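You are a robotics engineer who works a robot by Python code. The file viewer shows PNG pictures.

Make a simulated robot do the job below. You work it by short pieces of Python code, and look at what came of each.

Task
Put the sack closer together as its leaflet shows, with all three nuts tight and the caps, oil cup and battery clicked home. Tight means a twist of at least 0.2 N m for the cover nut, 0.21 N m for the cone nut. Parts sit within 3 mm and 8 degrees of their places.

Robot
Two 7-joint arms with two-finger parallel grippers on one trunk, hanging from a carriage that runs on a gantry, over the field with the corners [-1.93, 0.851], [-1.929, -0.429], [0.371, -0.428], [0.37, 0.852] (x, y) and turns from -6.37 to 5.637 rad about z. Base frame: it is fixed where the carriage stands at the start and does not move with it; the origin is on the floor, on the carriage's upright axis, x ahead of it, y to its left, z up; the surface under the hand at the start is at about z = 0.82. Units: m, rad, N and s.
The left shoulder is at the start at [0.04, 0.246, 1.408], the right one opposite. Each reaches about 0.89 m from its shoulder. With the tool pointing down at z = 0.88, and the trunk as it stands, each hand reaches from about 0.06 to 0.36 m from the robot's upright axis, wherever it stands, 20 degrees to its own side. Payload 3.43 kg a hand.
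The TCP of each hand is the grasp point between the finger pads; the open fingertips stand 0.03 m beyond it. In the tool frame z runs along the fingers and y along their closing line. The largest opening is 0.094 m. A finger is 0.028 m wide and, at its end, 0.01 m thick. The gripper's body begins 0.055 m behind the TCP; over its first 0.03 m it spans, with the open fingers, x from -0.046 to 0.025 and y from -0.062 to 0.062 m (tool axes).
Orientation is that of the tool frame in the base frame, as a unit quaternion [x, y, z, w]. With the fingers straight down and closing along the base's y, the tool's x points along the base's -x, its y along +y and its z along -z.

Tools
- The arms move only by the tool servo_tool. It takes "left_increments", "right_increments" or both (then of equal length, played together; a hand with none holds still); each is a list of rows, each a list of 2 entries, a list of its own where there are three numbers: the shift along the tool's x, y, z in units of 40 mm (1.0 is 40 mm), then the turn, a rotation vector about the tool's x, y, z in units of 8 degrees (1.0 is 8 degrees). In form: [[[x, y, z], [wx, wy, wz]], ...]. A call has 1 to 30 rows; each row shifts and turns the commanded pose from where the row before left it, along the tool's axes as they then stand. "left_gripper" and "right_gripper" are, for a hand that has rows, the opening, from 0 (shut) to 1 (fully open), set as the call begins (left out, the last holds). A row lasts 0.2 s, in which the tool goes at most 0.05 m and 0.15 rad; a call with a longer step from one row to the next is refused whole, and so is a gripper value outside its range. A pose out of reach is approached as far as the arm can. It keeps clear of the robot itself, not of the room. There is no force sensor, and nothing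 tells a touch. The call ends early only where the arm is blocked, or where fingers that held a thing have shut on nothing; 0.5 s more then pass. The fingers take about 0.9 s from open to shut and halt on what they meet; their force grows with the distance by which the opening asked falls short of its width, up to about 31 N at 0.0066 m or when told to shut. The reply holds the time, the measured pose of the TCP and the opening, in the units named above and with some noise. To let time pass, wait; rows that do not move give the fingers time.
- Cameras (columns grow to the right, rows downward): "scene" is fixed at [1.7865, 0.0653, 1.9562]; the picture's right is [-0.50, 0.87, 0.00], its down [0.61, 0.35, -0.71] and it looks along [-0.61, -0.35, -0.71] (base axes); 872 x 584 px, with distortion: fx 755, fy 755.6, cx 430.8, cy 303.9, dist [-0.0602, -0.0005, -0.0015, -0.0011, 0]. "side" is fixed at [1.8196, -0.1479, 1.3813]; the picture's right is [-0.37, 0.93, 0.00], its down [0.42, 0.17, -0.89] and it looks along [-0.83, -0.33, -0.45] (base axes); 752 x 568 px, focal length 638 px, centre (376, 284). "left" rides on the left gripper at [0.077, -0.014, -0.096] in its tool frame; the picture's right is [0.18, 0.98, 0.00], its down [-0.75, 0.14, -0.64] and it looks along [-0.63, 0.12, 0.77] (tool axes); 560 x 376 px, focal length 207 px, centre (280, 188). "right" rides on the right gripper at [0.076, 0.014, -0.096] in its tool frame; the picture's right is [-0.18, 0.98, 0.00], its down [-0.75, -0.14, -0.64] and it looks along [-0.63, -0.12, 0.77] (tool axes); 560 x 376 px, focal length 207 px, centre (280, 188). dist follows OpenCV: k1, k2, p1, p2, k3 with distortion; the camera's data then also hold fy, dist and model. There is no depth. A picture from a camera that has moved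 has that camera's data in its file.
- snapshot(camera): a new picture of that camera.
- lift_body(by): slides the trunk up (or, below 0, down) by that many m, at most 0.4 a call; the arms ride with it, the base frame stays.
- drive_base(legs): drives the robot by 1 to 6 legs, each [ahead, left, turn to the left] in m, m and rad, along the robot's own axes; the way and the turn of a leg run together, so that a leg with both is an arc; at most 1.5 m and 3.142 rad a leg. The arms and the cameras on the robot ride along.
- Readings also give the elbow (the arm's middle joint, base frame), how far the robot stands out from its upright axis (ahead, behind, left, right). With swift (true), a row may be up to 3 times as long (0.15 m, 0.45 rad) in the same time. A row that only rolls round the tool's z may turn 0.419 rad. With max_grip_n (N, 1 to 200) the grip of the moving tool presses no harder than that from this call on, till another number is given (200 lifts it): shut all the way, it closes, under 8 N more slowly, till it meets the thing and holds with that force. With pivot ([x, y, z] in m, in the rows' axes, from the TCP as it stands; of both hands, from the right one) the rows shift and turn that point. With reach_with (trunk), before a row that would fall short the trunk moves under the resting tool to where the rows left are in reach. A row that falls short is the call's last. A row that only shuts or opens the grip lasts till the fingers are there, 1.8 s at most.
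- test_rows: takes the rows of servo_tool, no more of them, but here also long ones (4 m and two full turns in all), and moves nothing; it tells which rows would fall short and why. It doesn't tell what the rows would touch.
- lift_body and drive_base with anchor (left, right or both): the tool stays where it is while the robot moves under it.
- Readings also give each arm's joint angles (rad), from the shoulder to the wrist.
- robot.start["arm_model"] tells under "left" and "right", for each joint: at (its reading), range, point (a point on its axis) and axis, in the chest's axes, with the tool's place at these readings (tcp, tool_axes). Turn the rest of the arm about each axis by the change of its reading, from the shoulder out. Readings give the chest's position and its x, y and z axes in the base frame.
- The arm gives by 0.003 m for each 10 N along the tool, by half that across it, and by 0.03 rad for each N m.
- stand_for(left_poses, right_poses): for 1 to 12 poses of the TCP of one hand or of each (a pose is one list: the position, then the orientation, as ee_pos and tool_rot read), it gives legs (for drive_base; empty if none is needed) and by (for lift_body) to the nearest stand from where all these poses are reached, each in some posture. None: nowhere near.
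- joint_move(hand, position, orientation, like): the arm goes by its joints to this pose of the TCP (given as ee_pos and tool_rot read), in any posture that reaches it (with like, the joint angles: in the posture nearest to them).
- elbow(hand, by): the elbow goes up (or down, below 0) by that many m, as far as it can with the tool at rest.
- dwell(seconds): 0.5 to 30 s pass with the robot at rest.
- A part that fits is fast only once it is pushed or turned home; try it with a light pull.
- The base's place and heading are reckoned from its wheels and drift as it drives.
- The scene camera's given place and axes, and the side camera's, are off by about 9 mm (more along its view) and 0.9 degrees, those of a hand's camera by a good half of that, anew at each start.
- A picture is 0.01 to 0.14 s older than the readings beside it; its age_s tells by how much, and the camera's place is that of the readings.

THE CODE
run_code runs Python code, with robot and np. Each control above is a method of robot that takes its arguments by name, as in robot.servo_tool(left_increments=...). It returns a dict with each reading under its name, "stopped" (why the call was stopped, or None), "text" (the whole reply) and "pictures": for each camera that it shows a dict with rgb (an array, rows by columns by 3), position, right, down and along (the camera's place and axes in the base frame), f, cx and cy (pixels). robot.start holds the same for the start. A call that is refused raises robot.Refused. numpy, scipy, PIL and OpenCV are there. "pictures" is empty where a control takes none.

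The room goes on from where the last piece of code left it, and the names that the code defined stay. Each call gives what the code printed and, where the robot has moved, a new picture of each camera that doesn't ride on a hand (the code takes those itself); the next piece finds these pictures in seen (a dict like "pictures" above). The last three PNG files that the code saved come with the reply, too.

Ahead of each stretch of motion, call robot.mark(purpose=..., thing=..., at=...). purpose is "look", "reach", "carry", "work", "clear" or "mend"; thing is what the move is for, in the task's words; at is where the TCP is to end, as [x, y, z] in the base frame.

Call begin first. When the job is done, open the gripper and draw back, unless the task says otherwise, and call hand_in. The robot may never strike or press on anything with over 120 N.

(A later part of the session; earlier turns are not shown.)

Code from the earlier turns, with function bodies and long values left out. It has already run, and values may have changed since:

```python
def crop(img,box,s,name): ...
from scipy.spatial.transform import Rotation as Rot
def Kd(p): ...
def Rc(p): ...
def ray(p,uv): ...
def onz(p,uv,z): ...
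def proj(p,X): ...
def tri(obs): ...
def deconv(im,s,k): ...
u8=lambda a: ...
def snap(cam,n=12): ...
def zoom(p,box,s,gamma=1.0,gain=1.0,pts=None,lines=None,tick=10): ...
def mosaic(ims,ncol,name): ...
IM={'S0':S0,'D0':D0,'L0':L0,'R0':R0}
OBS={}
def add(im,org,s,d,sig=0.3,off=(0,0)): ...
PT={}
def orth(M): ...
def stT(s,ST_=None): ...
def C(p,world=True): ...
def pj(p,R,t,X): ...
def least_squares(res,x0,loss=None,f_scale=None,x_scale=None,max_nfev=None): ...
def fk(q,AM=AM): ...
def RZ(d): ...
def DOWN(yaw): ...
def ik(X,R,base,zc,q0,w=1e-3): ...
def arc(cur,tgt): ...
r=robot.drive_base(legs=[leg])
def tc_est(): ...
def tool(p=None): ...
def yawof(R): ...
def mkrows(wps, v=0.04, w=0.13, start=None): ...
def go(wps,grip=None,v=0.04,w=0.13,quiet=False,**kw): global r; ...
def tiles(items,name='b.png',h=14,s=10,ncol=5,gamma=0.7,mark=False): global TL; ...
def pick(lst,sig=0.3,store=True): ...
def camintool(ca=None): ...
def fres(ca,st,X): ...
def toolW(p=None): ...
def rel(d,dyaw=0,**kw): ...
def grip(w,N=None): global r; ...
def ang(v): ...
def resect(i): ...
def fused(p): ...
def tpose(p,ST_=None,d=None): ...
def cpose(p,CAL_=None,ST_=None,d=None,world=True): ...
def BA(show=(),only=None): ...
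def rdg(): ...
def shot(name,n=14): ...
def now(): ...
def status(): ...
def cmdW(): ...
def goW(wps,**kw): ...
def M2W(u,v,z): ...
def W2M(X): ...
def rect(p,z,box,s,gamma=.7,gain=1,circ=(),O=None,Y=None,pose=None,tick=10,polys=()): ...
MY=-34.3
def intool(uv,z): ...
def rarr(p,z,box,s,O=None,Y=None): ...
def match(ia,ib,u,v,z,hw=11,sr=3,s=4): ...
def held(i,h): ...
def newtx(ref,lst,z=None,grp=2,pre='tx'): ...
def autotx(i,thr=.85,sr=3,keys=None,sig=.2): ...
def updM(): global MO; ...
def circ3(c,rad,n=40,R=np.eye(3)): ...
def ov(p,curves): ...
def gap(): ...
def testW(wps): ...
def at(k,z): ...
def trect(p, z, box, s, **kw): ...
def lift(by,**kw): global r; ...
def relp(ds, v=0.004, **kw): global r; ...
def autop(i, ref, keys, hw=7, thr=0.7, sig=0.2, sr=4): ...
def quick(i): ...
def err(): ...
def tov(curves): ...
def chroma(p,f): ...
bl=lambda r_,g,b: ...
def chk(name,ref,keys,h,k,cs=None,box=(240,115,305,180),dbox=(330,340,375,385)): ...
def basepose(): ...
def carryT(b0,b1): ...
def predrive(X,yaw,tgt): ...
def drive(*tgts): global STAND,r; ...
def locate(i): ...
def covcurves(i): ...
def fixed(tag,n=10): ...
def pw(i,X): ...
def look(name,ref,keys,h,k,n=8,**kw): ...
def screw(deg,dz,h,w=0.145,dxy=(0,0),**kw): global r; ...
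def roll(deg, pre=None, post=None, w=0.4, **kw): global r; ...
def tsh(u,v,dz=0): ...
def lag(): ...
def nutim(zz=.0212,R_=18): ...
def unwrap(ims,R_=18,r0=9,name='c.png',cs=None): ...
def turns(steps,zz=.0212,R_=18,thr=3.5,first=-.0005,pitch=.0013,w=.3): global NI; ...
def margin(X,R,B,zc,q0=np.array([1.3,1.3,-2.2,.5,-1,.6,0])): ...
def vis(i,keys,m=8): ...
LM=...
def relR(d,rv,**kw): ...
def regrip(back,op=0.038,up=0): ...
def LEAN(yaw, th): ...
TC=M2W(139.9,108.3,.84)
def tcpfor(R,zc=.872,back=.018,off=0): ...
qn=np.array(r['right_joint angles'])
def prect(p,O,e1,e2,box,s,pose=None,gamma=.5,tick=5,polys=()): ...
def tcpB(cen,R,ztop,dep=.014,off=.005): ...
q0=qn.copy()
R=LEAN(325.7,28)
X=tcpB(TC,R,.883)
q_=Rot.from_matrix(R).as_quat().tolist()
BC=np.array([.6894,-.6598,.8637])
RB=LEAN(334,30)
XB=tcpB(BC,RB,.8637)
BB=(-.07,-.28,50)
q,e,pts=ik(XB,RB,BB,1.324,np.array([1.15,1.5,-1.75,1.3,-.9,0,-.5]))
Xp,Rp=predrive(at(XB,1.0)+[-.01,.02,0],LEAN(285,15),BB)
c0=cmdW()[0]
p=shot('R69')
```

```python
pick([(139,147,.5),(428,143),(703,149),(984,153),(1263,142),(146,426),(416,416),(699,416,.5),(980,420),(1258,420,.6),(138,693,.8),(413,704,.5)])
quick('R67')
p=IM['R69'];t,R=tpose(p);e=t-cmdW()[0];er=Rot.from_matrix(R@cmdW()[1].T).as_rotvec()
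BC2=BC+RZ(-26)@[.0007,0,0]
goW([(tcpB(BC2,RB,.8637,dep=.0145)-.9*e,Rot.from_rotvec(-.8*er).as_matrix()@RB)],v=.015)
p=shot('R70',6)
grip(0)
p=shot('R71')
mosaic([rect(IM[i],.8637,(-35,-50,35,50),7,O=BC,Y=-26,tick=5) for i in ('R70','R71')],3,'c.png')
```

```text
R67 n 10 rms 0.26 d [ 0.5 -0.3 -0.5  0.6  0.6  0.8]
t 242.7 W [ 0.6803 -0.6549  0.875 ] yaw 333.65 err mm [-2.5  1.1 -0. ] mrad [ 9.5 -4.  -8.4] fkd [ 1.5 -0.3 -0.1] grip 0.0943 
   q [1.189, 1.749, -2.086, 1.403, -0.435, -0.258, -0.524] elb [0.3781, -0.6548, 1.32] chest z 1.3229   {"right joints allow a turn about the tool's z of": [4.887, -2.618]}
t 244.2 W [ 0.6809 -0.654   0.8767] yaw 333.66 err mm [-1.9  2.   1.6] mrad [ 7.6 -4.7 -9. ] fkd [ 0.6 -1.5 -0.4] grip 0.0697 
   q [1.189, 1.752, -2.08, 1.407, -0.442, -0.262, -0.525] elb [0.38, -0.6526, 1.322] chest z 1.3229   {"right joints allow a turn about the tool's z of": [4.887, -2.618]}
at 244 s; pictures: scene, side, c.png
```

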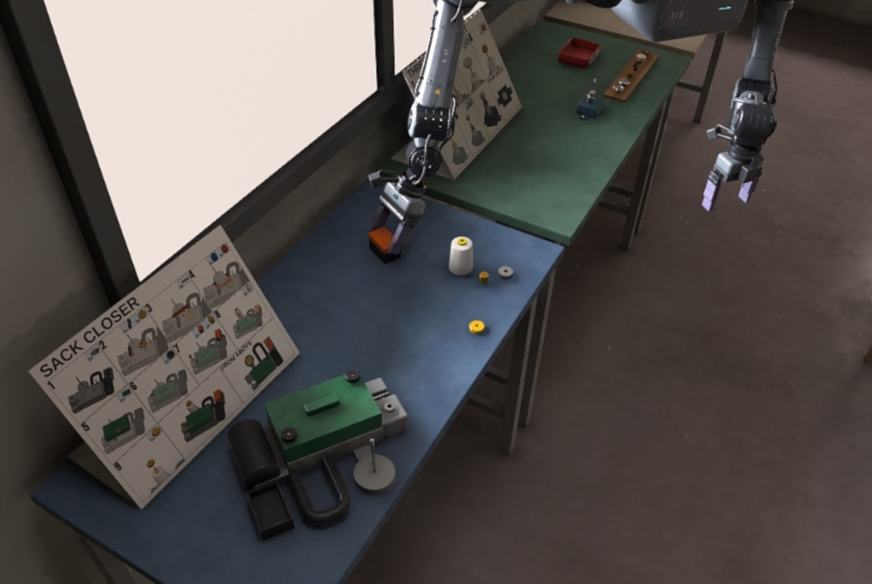

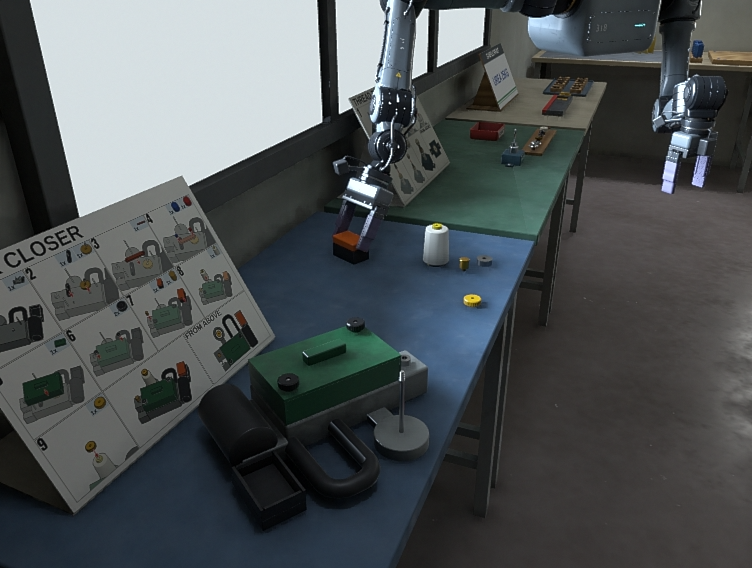

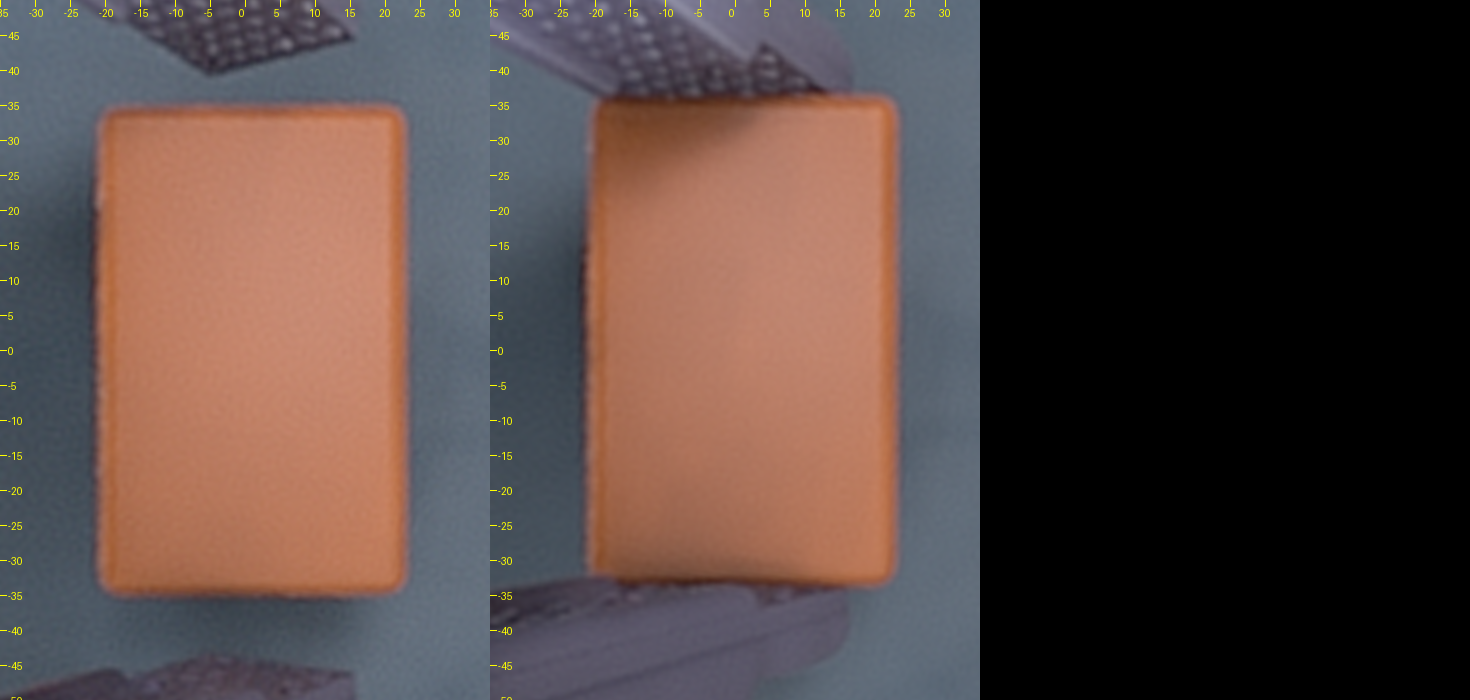

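```python
t,R=tpose(IM['R71']);hB=R.T@(BC+RZ(-26)@[.0012,.0013,0]-t);RhB=R.T@RZ(-26.2);print(hB)
robot.mark(purpose='carry',thing='battery',at=[1.348,-.464,.895])
c0,R0=cmdW()
goW([(c0+[0,0,.05],R0),(at(c0,1.035)+[.025,-.015,0],LEAN(318,30))],v=.035)
B3=(.367,-.40,83)
drive(B3)
p=shot('R72');print(cmdW()[0],r['left_elbow'])
def batim(p): return prect(p,hB,RhB[:,0],RhB[:,1],(-40,-50,40,50),7,pose=camintool(),gamma=.6,polys=[[(-22.15,-35.2),(22.15,-35.2),(22.15,35.2),(-22.15,35.2),(-22.15,-35.2)]])
mosaic([zoom(p,(0,0,560,300),2.5,.6,tick=50)],1,'a.png');mosaic([batim(IM['R71']),batim(p)],2,'c.png')
tiles(vis('R72',LM[:13]),mark=True)
```

```text
[0.0034 0.0002 0.0169]
t 246.5 W [ 0.704  -0.6706  1.0341] yaw 316.93 err mm [-3.8  0.3 -0.9] mrad [ 13.6  -1.9 -12.2] fkd [ 1.7 -0.4 -0.5] grip 0.0697 
   q [1.333, 1.901, -1.609, 1.426, -1.094, -0.354, -0.443] elb [0.3488, -0.682, 1.3411] chest z 1.3228   {"right joints allow a turn about the tool's z of": [3.665, -2.793]}
base [ 0.3672 -0.3981] 83.47 left [0.4582, -0.016, 0.9318]
t 249.6 W [ 1.2267 -0.294   1.0346] yaw 350.68 err mm [-2.2 -1.4 -0.4] mrad [  7.9  -1.9 -12.7] fkd [ 1.1 -0.2  0.3] grip 0.0697 
   q [1.332, 1.901, -1.607, 1.428, -1.094, -0.361, -0.443] elb [0.9353, -0.4996, 1.3429] chest z 1.3226   {}
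[ 1.2289 -0.2927  1.035 ] [0.1969, -0.2344, 1.0031]
at 250 s; pictures: scene, side, a.png, c.png, b.png
```

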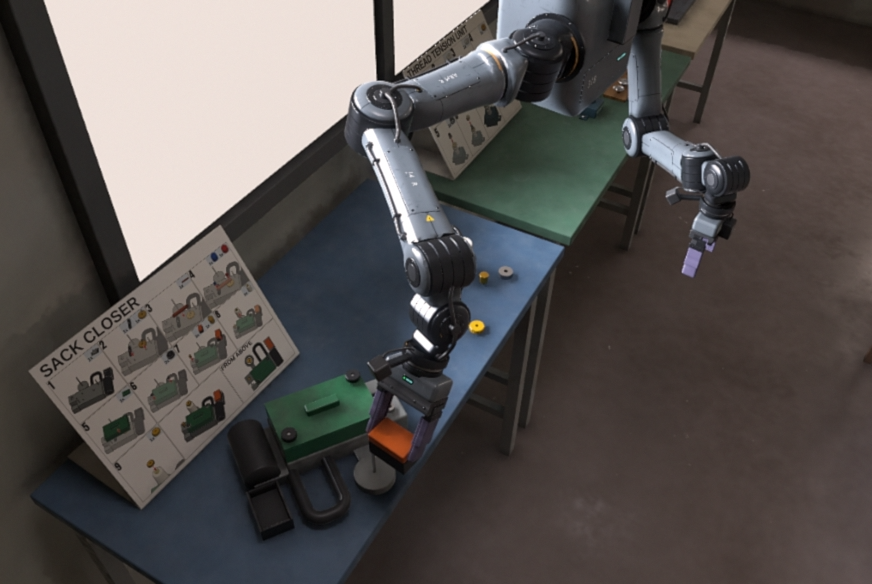

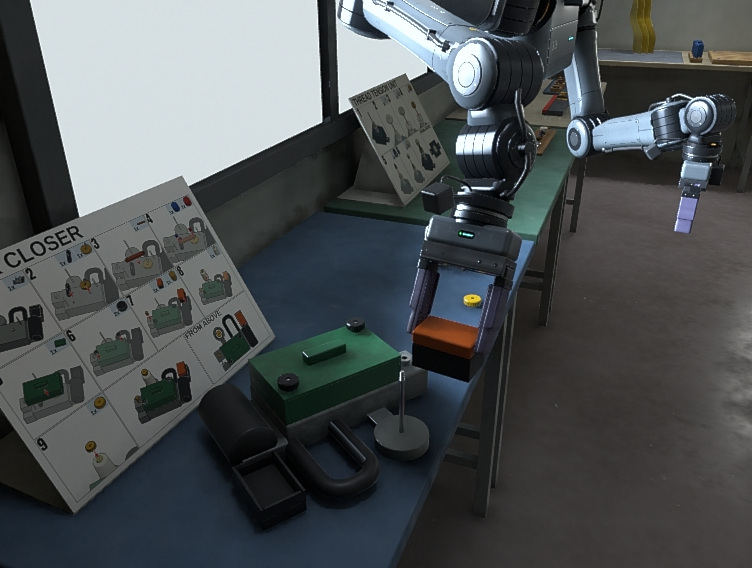

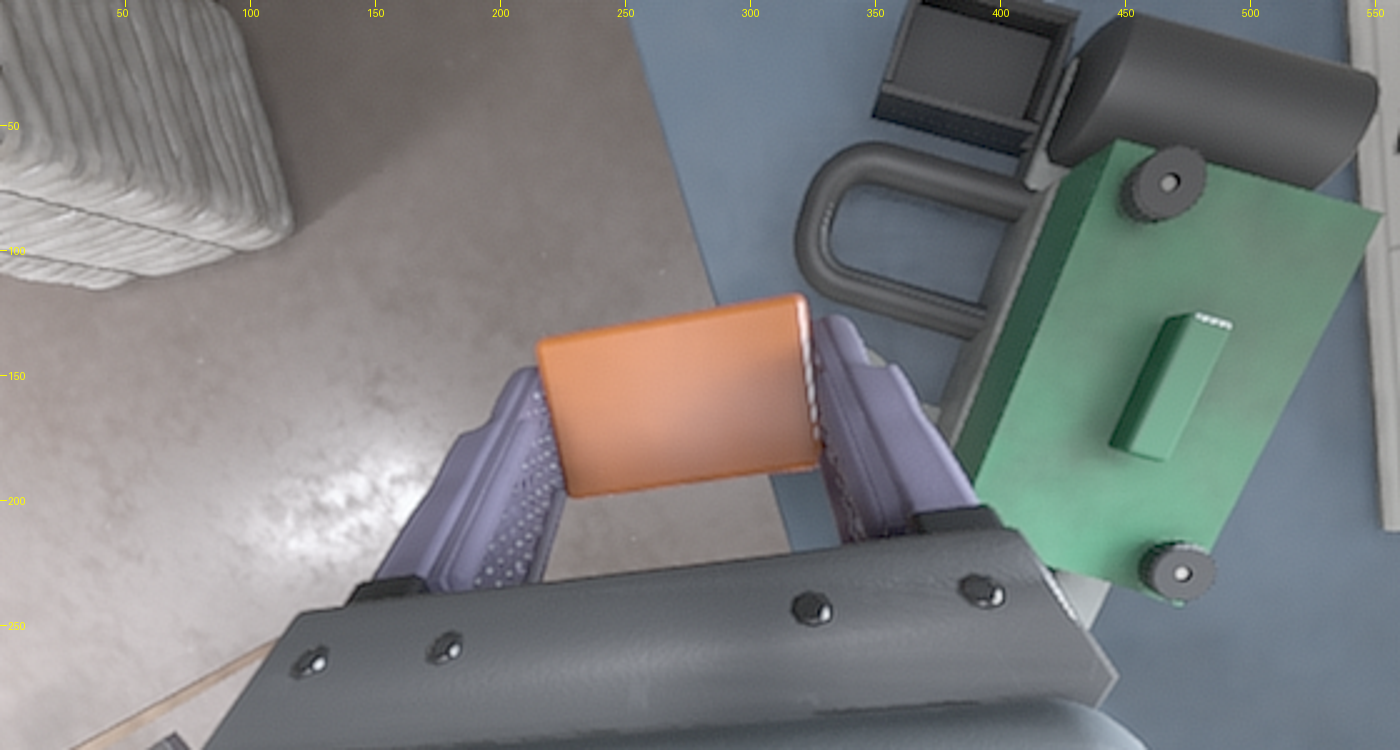

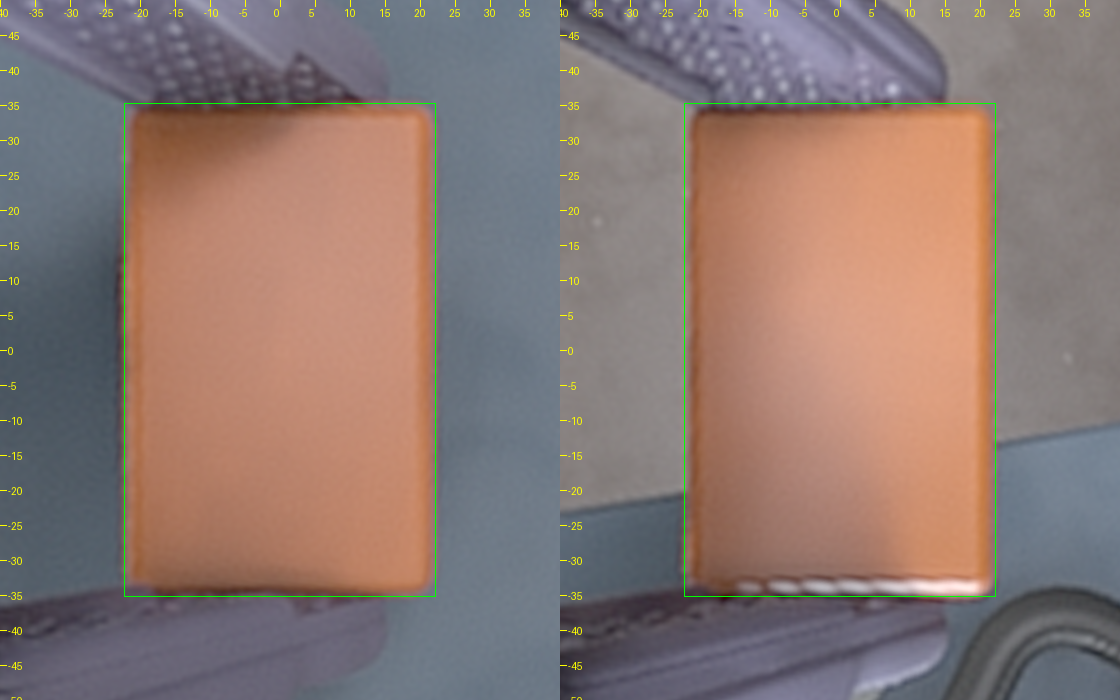

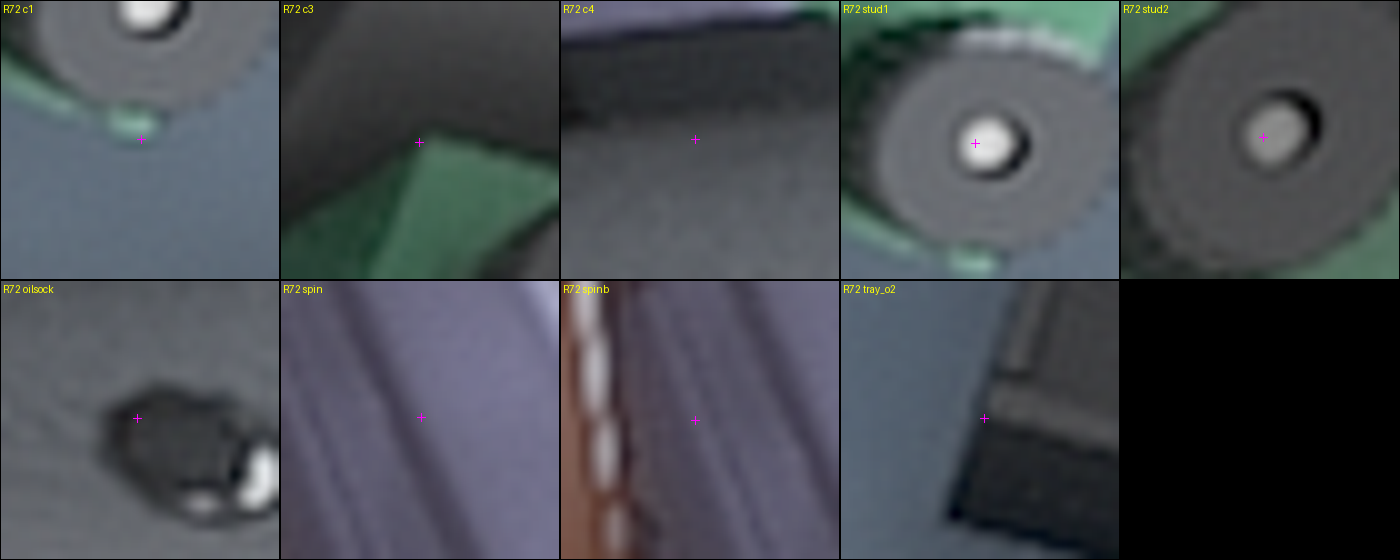

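```python
pick([(427,136),(985,143),(1275,133),(989,412,.5)]);locate('R72')
p=IM['R72'];t,R=tpose(p);e=t-cmdW()[0];er=Rot.from_matrix(R@cmdW()[1].T).as_rotvec();print(e,er)
RT=RZ(MY)@RhB.T;HB=.0427
XT=lambda zb:at(TC,zb+HB)-RT@hB
print(XT(.84))
goW([(XT(.868+.11)-e,Rot.from_rotvec(-er).as_matrix()@RT)],v=.035)
p=shot('R73')
lift(-.11)
p=shot('R74');print(r['left_elbow'])
mosaic([zoom(IM[i],(0,0,560,300),2.5,.6,tick=50) for i in('R73','R74')],1,'a.png')
tiles(vis('R73',LM[:13])+vis('R74',LM[:13]),mark=True)
```

```text
R72 n 4 rms 0.13 d [-0.   0.  -0.3  0.3  0.  -0.1] stand [-1.8  2.  -0.1]
[-0.0022 -0.0014 -0.0007] [ 0.0082 -0.0019 -0.0128]
[ 1.3472 -0.4629  0.8957]
t 251.4 W [ 1.3461 -0.4629  1.0314] yaw 325.80 err mm [-3.3 -1.4 -2.9] mrad [  8.    2.5 -10.3] fkd [ 0.2 -0.3  0.4] grip 0.0697 
   q [1.183, 1.607, -1.827, 0.426, -0.993, 0.141, -0.506] elb [0.9533, -0.4116, 1.3097] chest z 1.3226   {"right joints allow a turn about the tool's z of": [3.491, -2.618]}
t 253.2 W [ 1.3456 -0.4631  0.9225] yaw 325.81 err mm [-3.9 -1.6 -3.3] mrad [  8.1   5.  -10.8] fkd [0.  0.8 0.9] grip 0.0697 
   q [1.281, 1.607, -1.911, 0.419, -0.998, 0.133, -0.52] elb [0.9554, -0.4103, 1.2002] chest z 1.214   {}
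[0.1984, -0.2353, 0.8938]
at 253 s; pictures: scene, side, a.png, b.png
```

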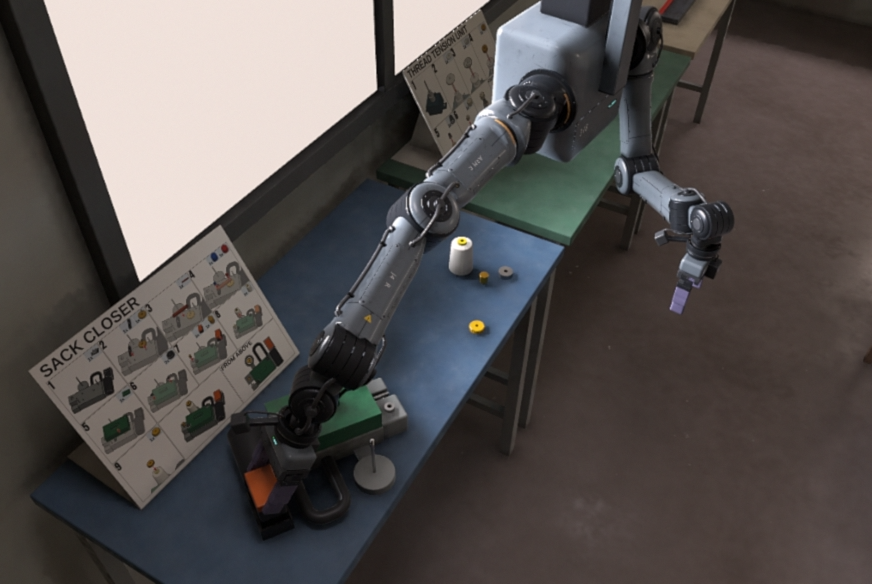

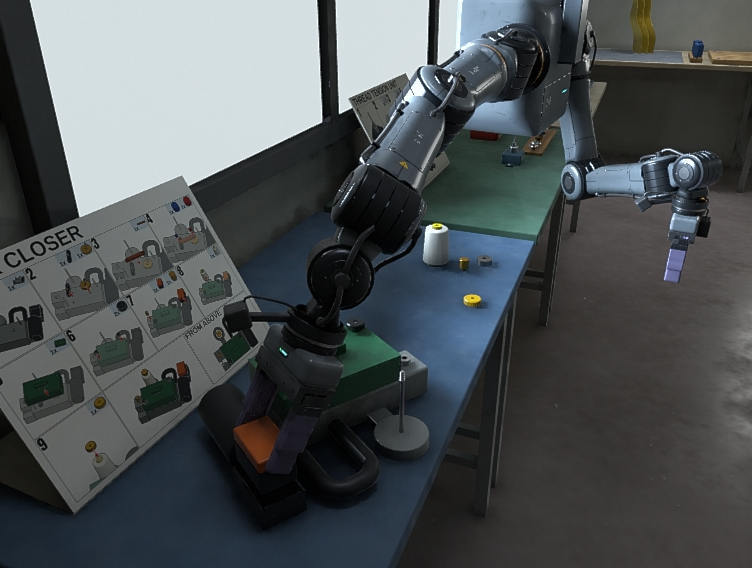

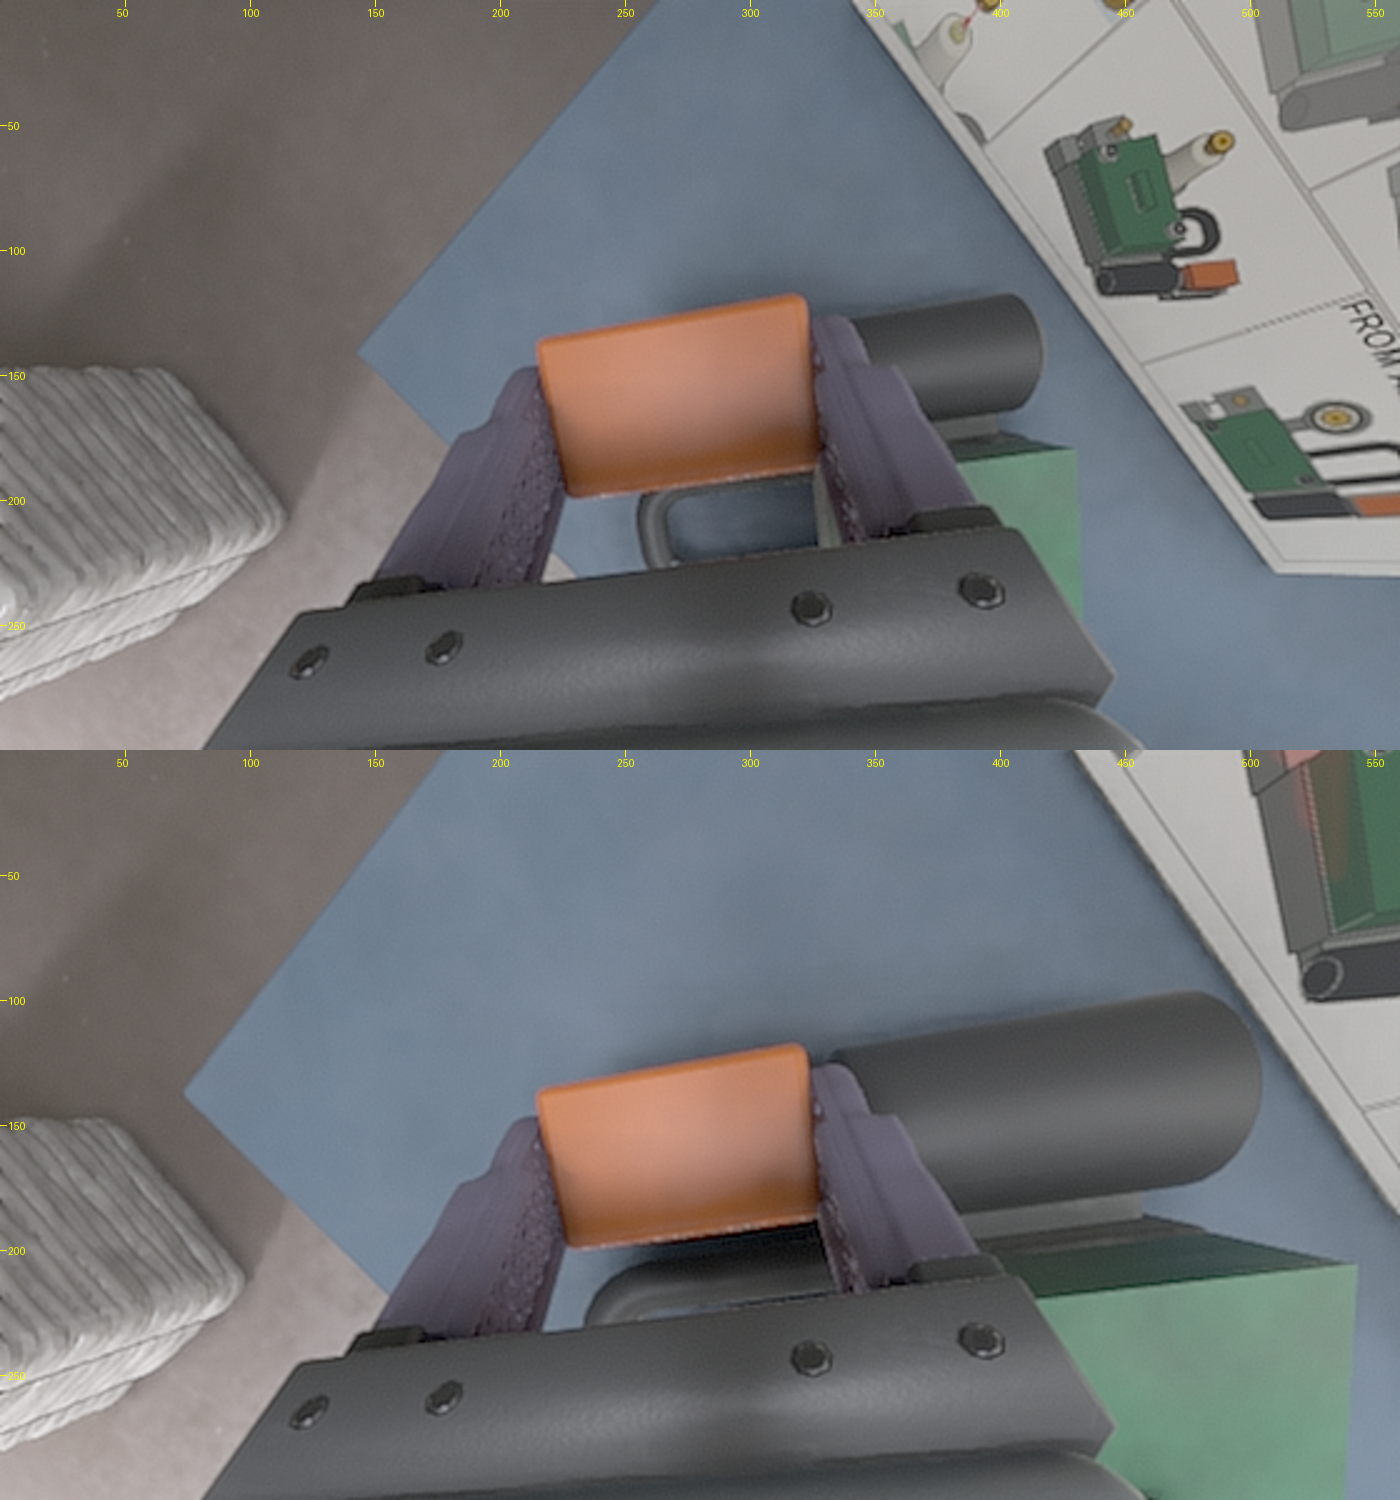

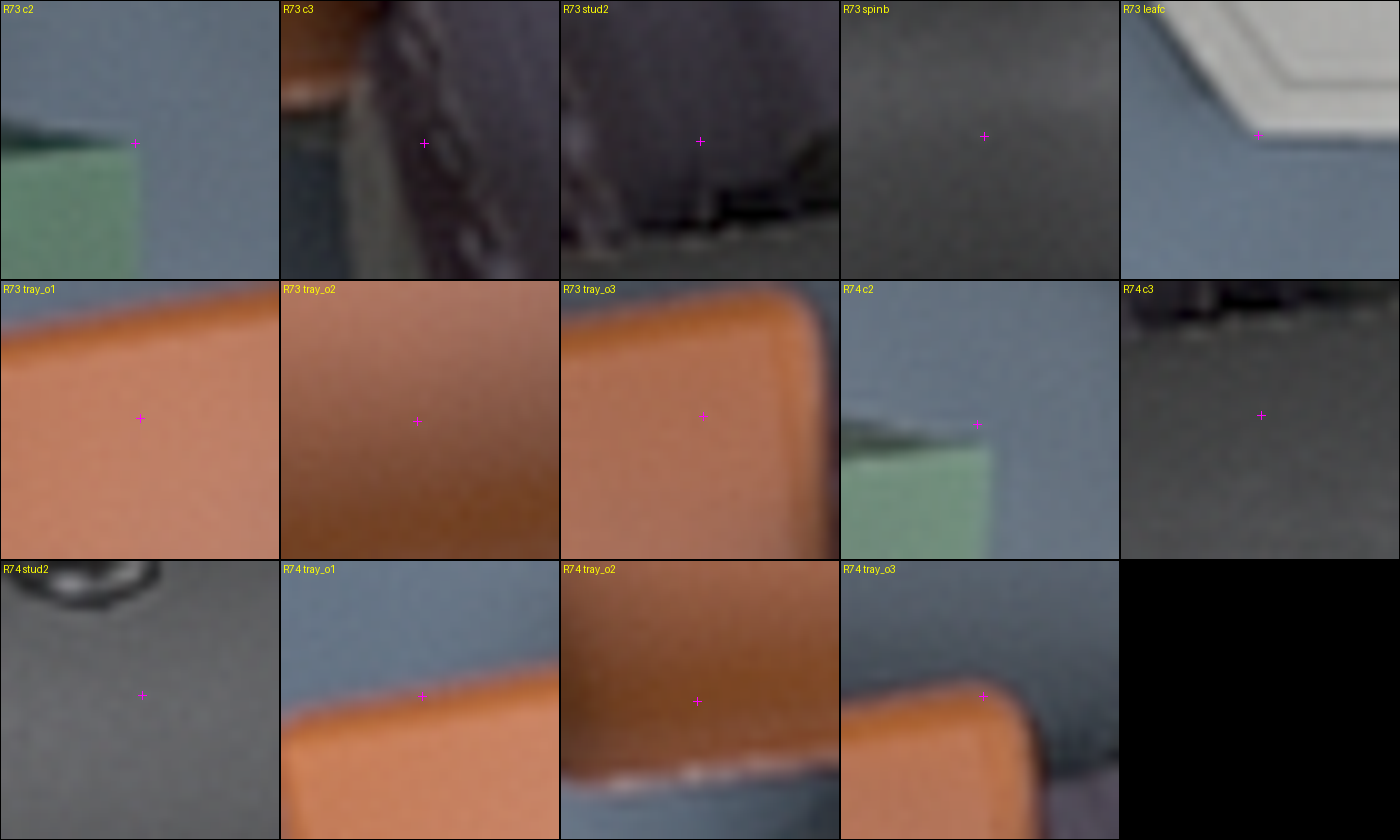

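```python
pick([(139,147),(1256,134),(993,446)]);quick('R73');quick('R74')
def batpose(i):
    t,R=tpose(IM[i]);top=t+R@hB;Rb=R@RhB;bot=top-Rb[:,2]*HB
    print(i,'top',np.round(W2M(top),1),'bot',np.round(W2M(bot),1),'zbot %.4f'%bot[2],'rot(u,v,z) deg',np.degrees(Rot.from_matrix(RZ(MY).T@Rb).as_rotvec()).round(2));return top,Rb
def batov(i,tag):
    top,Rb=batpose(i);ims=[]
    cs=np.array([[a*.02215,b*.0352,-c*HB] for c in(0,1) for a,b in((-1,-1),(1,-1),(1,1),(-1,1))])@Rb.T+top
    for c in 'SD':
        p=IM[c+tag];uv=pj(p,*cpose(p),np.vstack([cs,[PT[k] for k in('tray_o1','tray_o2','tray_o3')]]));m=uv.mean(0).astype(int)
        ims.append(zoom(p,(m[0]-45,m[1]-55,m[0]+45,m[1]+55),8,.45,pts=uv))
    mosaic(ims,2,'a.png')
fixed('b1');batov('R74','b1')
rect(IM['R74'],.9089,(40,-70,130,40),8,tick=5,polys=[[tuple(W2M(PT[k])[:2]) for k in('c1','c2','c3')]]).save('c.png')
```

```text
R73 n 2 rms 0.19 d [ 0.3  0.1  0.  -0.2  0.5  0.1]
R74 n 1 rms 0.06 d [ 0.8 -0.3 -0.6  0.4 -0.5  1.9]
R74 top [139.4 107.4  39.7] bot [139.2 107.2  -3. ] zbot 0.8662 rot(u,v,z) deg [-0.19  0.31  0.22]
at 253 s; pictures: a.png, c.png
```

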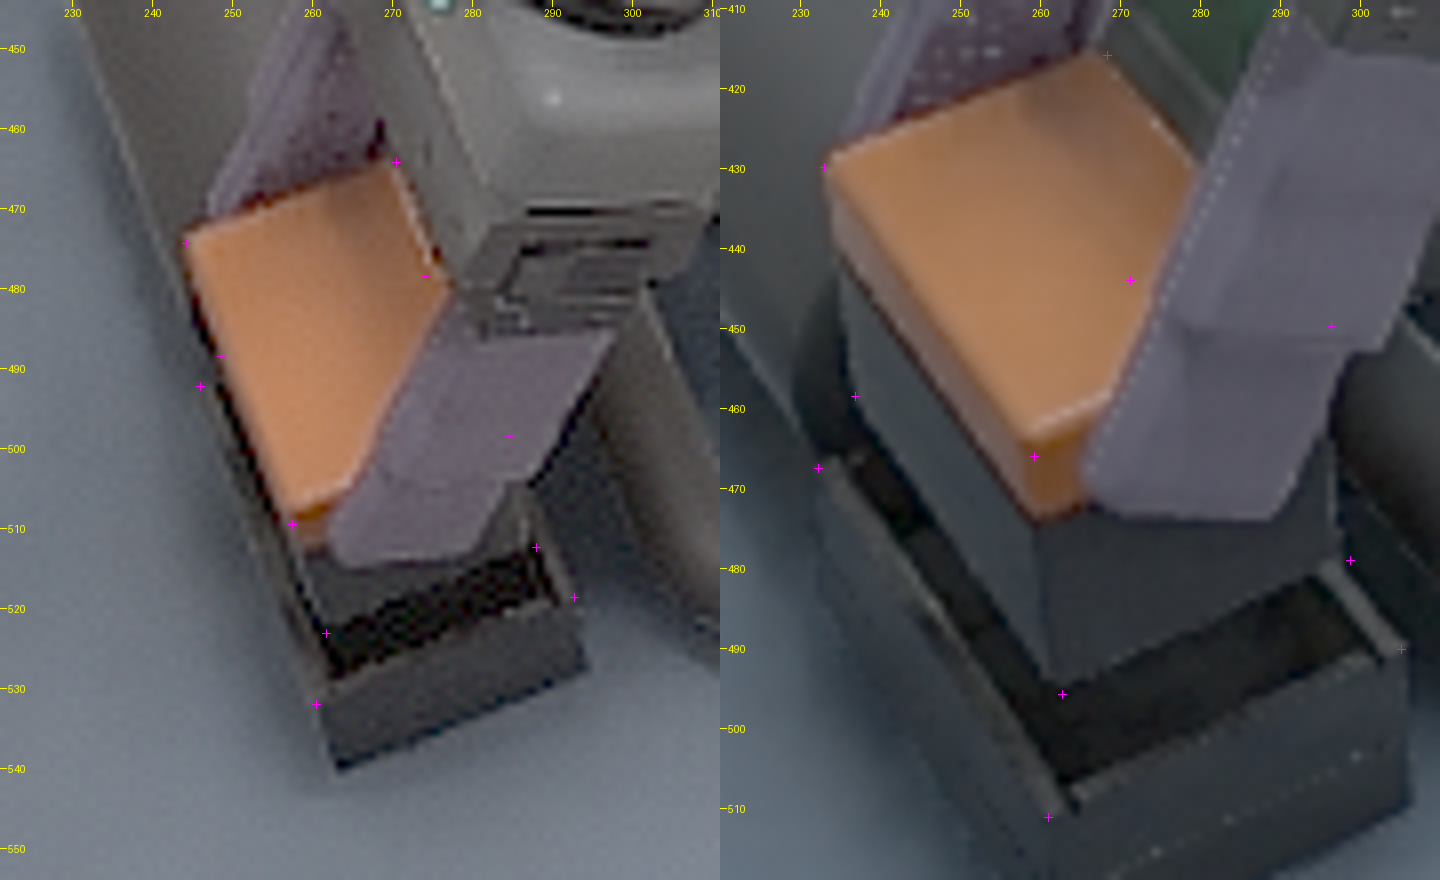

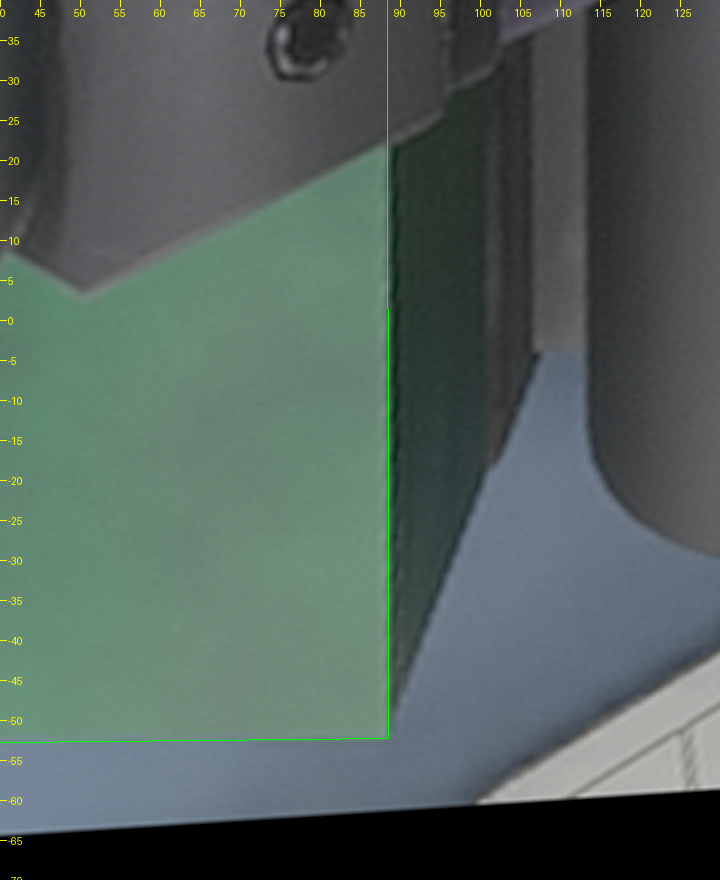

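```python
d=RZ(MY)@[.0005,.0018,0]
relp([(d[0],d[1],-.008,-.2),(0,0,-.015)],v=.005)
p=shot('R75');autop('R75','R74',['c2']);quick('R75') if ('R75','c2') in OBS else None
fixed('b2');batov('R75','b2');batim(p).save('c.png')
```

```text
t 255.4 W [ 1.3474 -0.4621  0.8999] yaw 325.72 err mm [-3.5 -1.8 -2.8] mrad [ 8.8  3.1 -8. ] fkd [-1.1  0.5 -0.5] grip 0.0697 
   q [1.169, 1.567, -2.035, 0.436, -0.88, 0.281, -0.342] elb [0.9543, -0.4028, 1.1849] chest z 1.2139   {"right joints allow a turn about the tool's z of": [3.316, -2.618]}
R75 [('c2', None, 0.0)]
R75 top [139.5 109.   17.7] bot [139.3 108.9 -25. ] zbot 0.8442 rot(u,v,z) deg [-0.13  0.26  0.08]
at 255 s; pictures: scene, side, a.png, c.png
```

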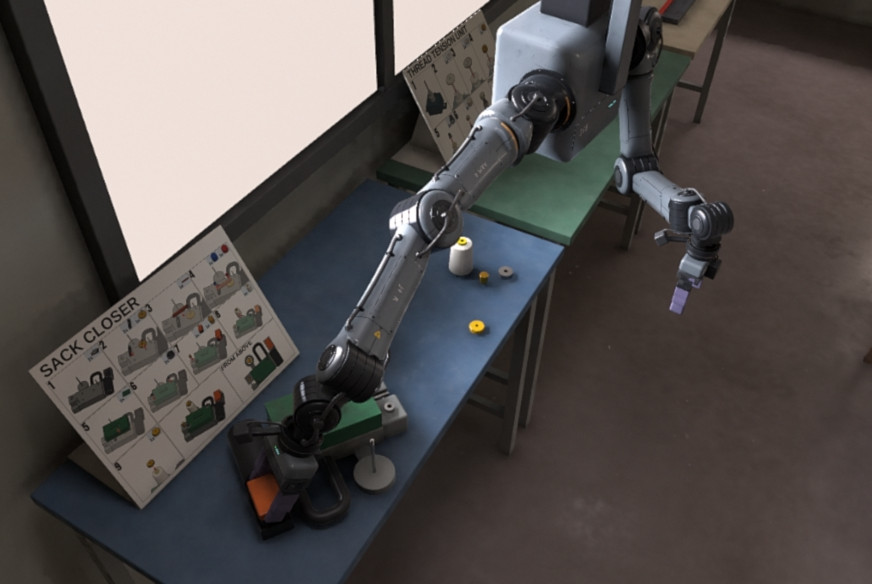

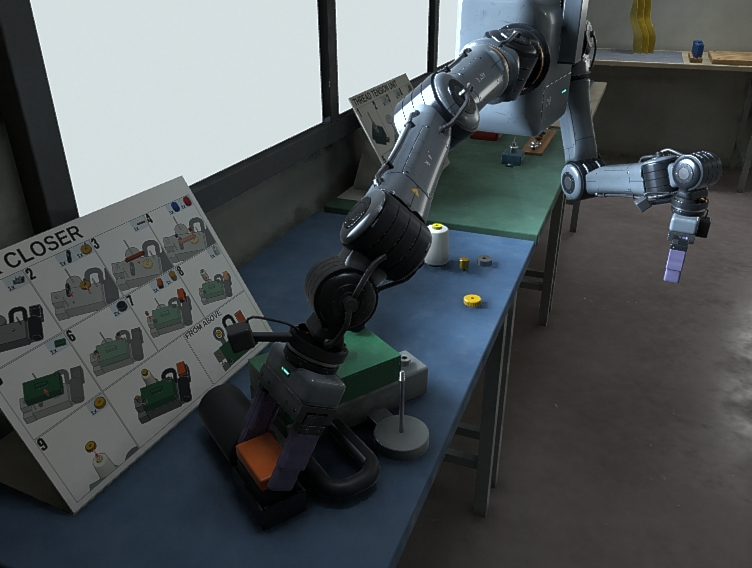

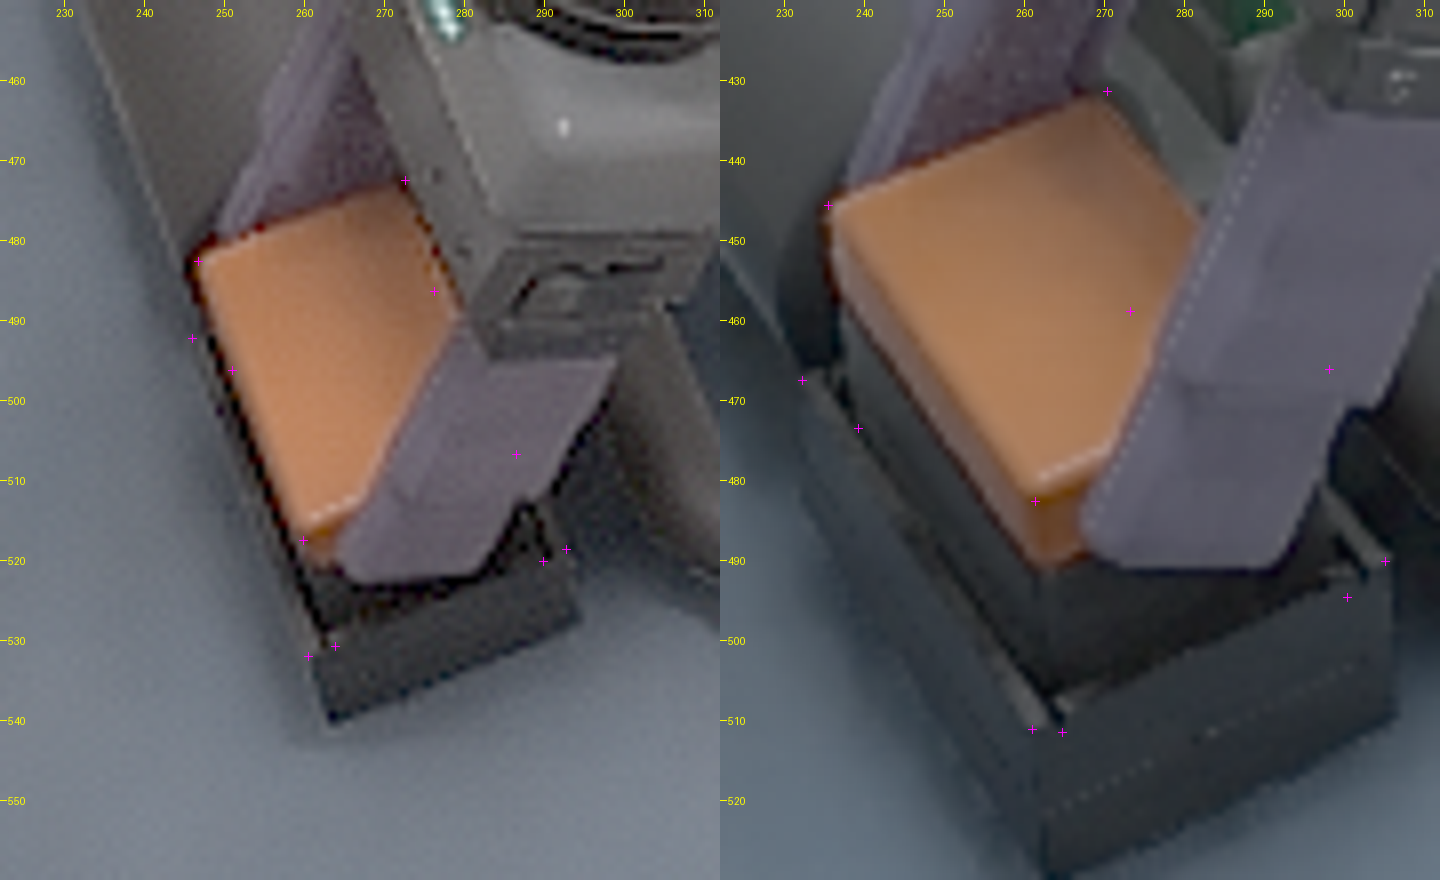

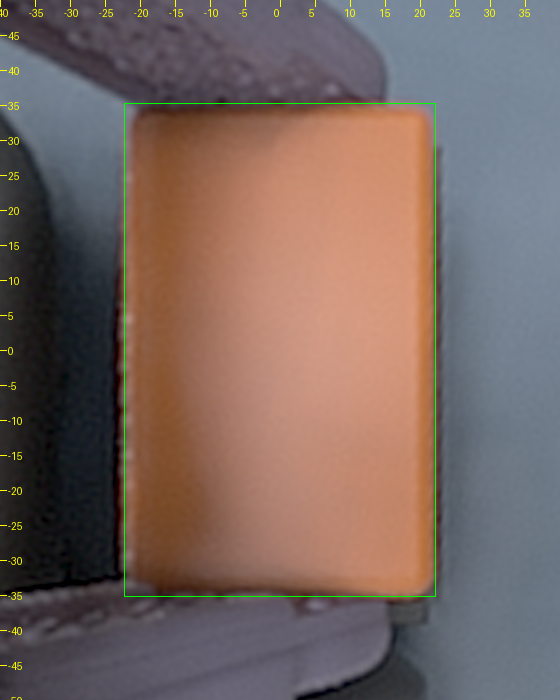

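```python
robot.mark(purpose='work',thing='battery',at=[1.348,-.464,.895])
relp([(0,0,-.009)],v=.003)
p=shot('R76',8);batpose('R76');batim(p).save('c.png')
```

```text
t 256.6 W [ 1.3469 -0.4628  0.8947] yaw 325.64 err mm [-4.  -2.5  1. ] mrad [ 9.   0.5 -8.3] fkd [ 0.2 -0.4  0.9] grip 0.0697 
   q [1.145, 1.566, -2.051, 0.449, -0.853, 0.297, -0.304] elb [0.954, -0.404, 1.1871] chest z 1.2141   {"right joints allow a turn about the tool's z of": [3.142, -2.618]}
R76 top [139.5 108.1  12.5] bot [139.4 108.1 -30.2] zbot 0.8390 rot(u,v,z) deg [-0.04  0.14  0.06]
at 257 s; pictures: scene, side, c.png
```

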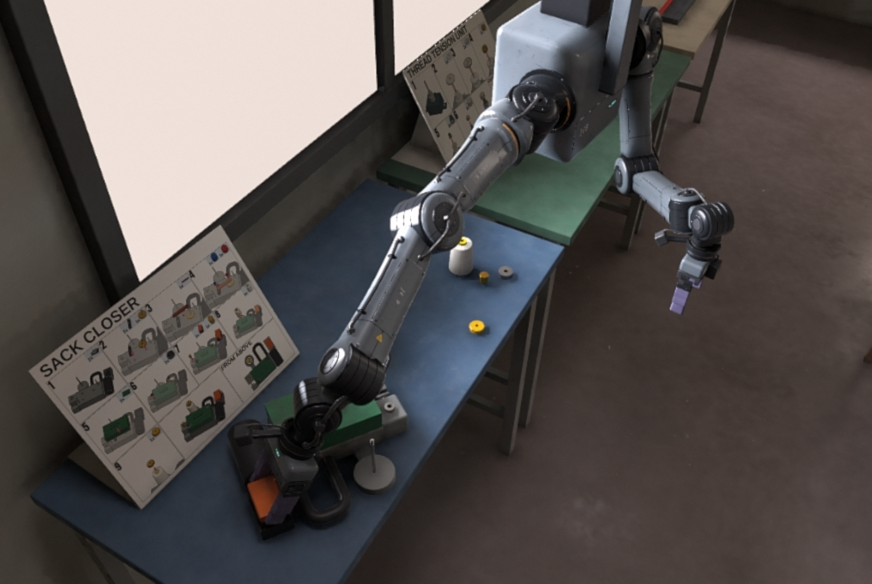

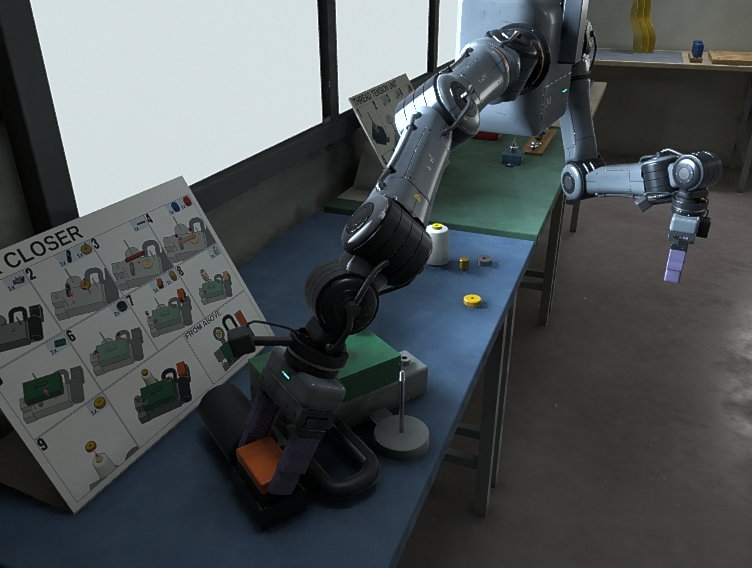

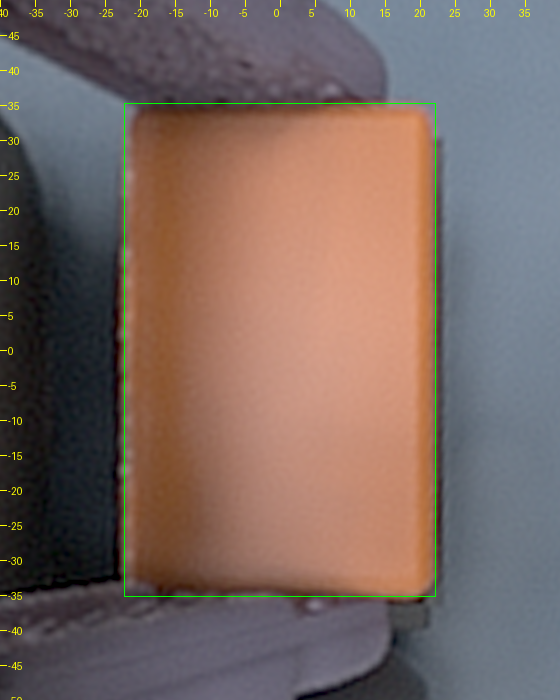

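```python
relp([(0,0,-.0055)],v=.003)
p=shot('R77',8);batpose('R77');mosaic([batim(IM['R76']),batim(p)],2,'c.png')
```

```text
t 257.5 W [ 1.3478 -0.4626  0.8942] yaw 325.71 err mm [-3.1 -2.3  5.9] mrad [11.7  6.6 -7.9] fkd [ 1.   0.6 -0.1] grip 0.0699 
   q [1.136, 1.562, -2.058, 0.445, -0.846, 0.316, -0.295] elb [0.954, -0.404, 1.1871] chest z 1.2138   {"right joints allow a turn about the tool's z of": [3.142, -2.793]}
R77 top [140.1 108.8  11.9] bot [139.7 108.7 -30.8] zbot 0.8384 rot(u,v,z) deg [-0.1   0.52  0.08]
at 257 s; pictures: scene, side, c.png
```

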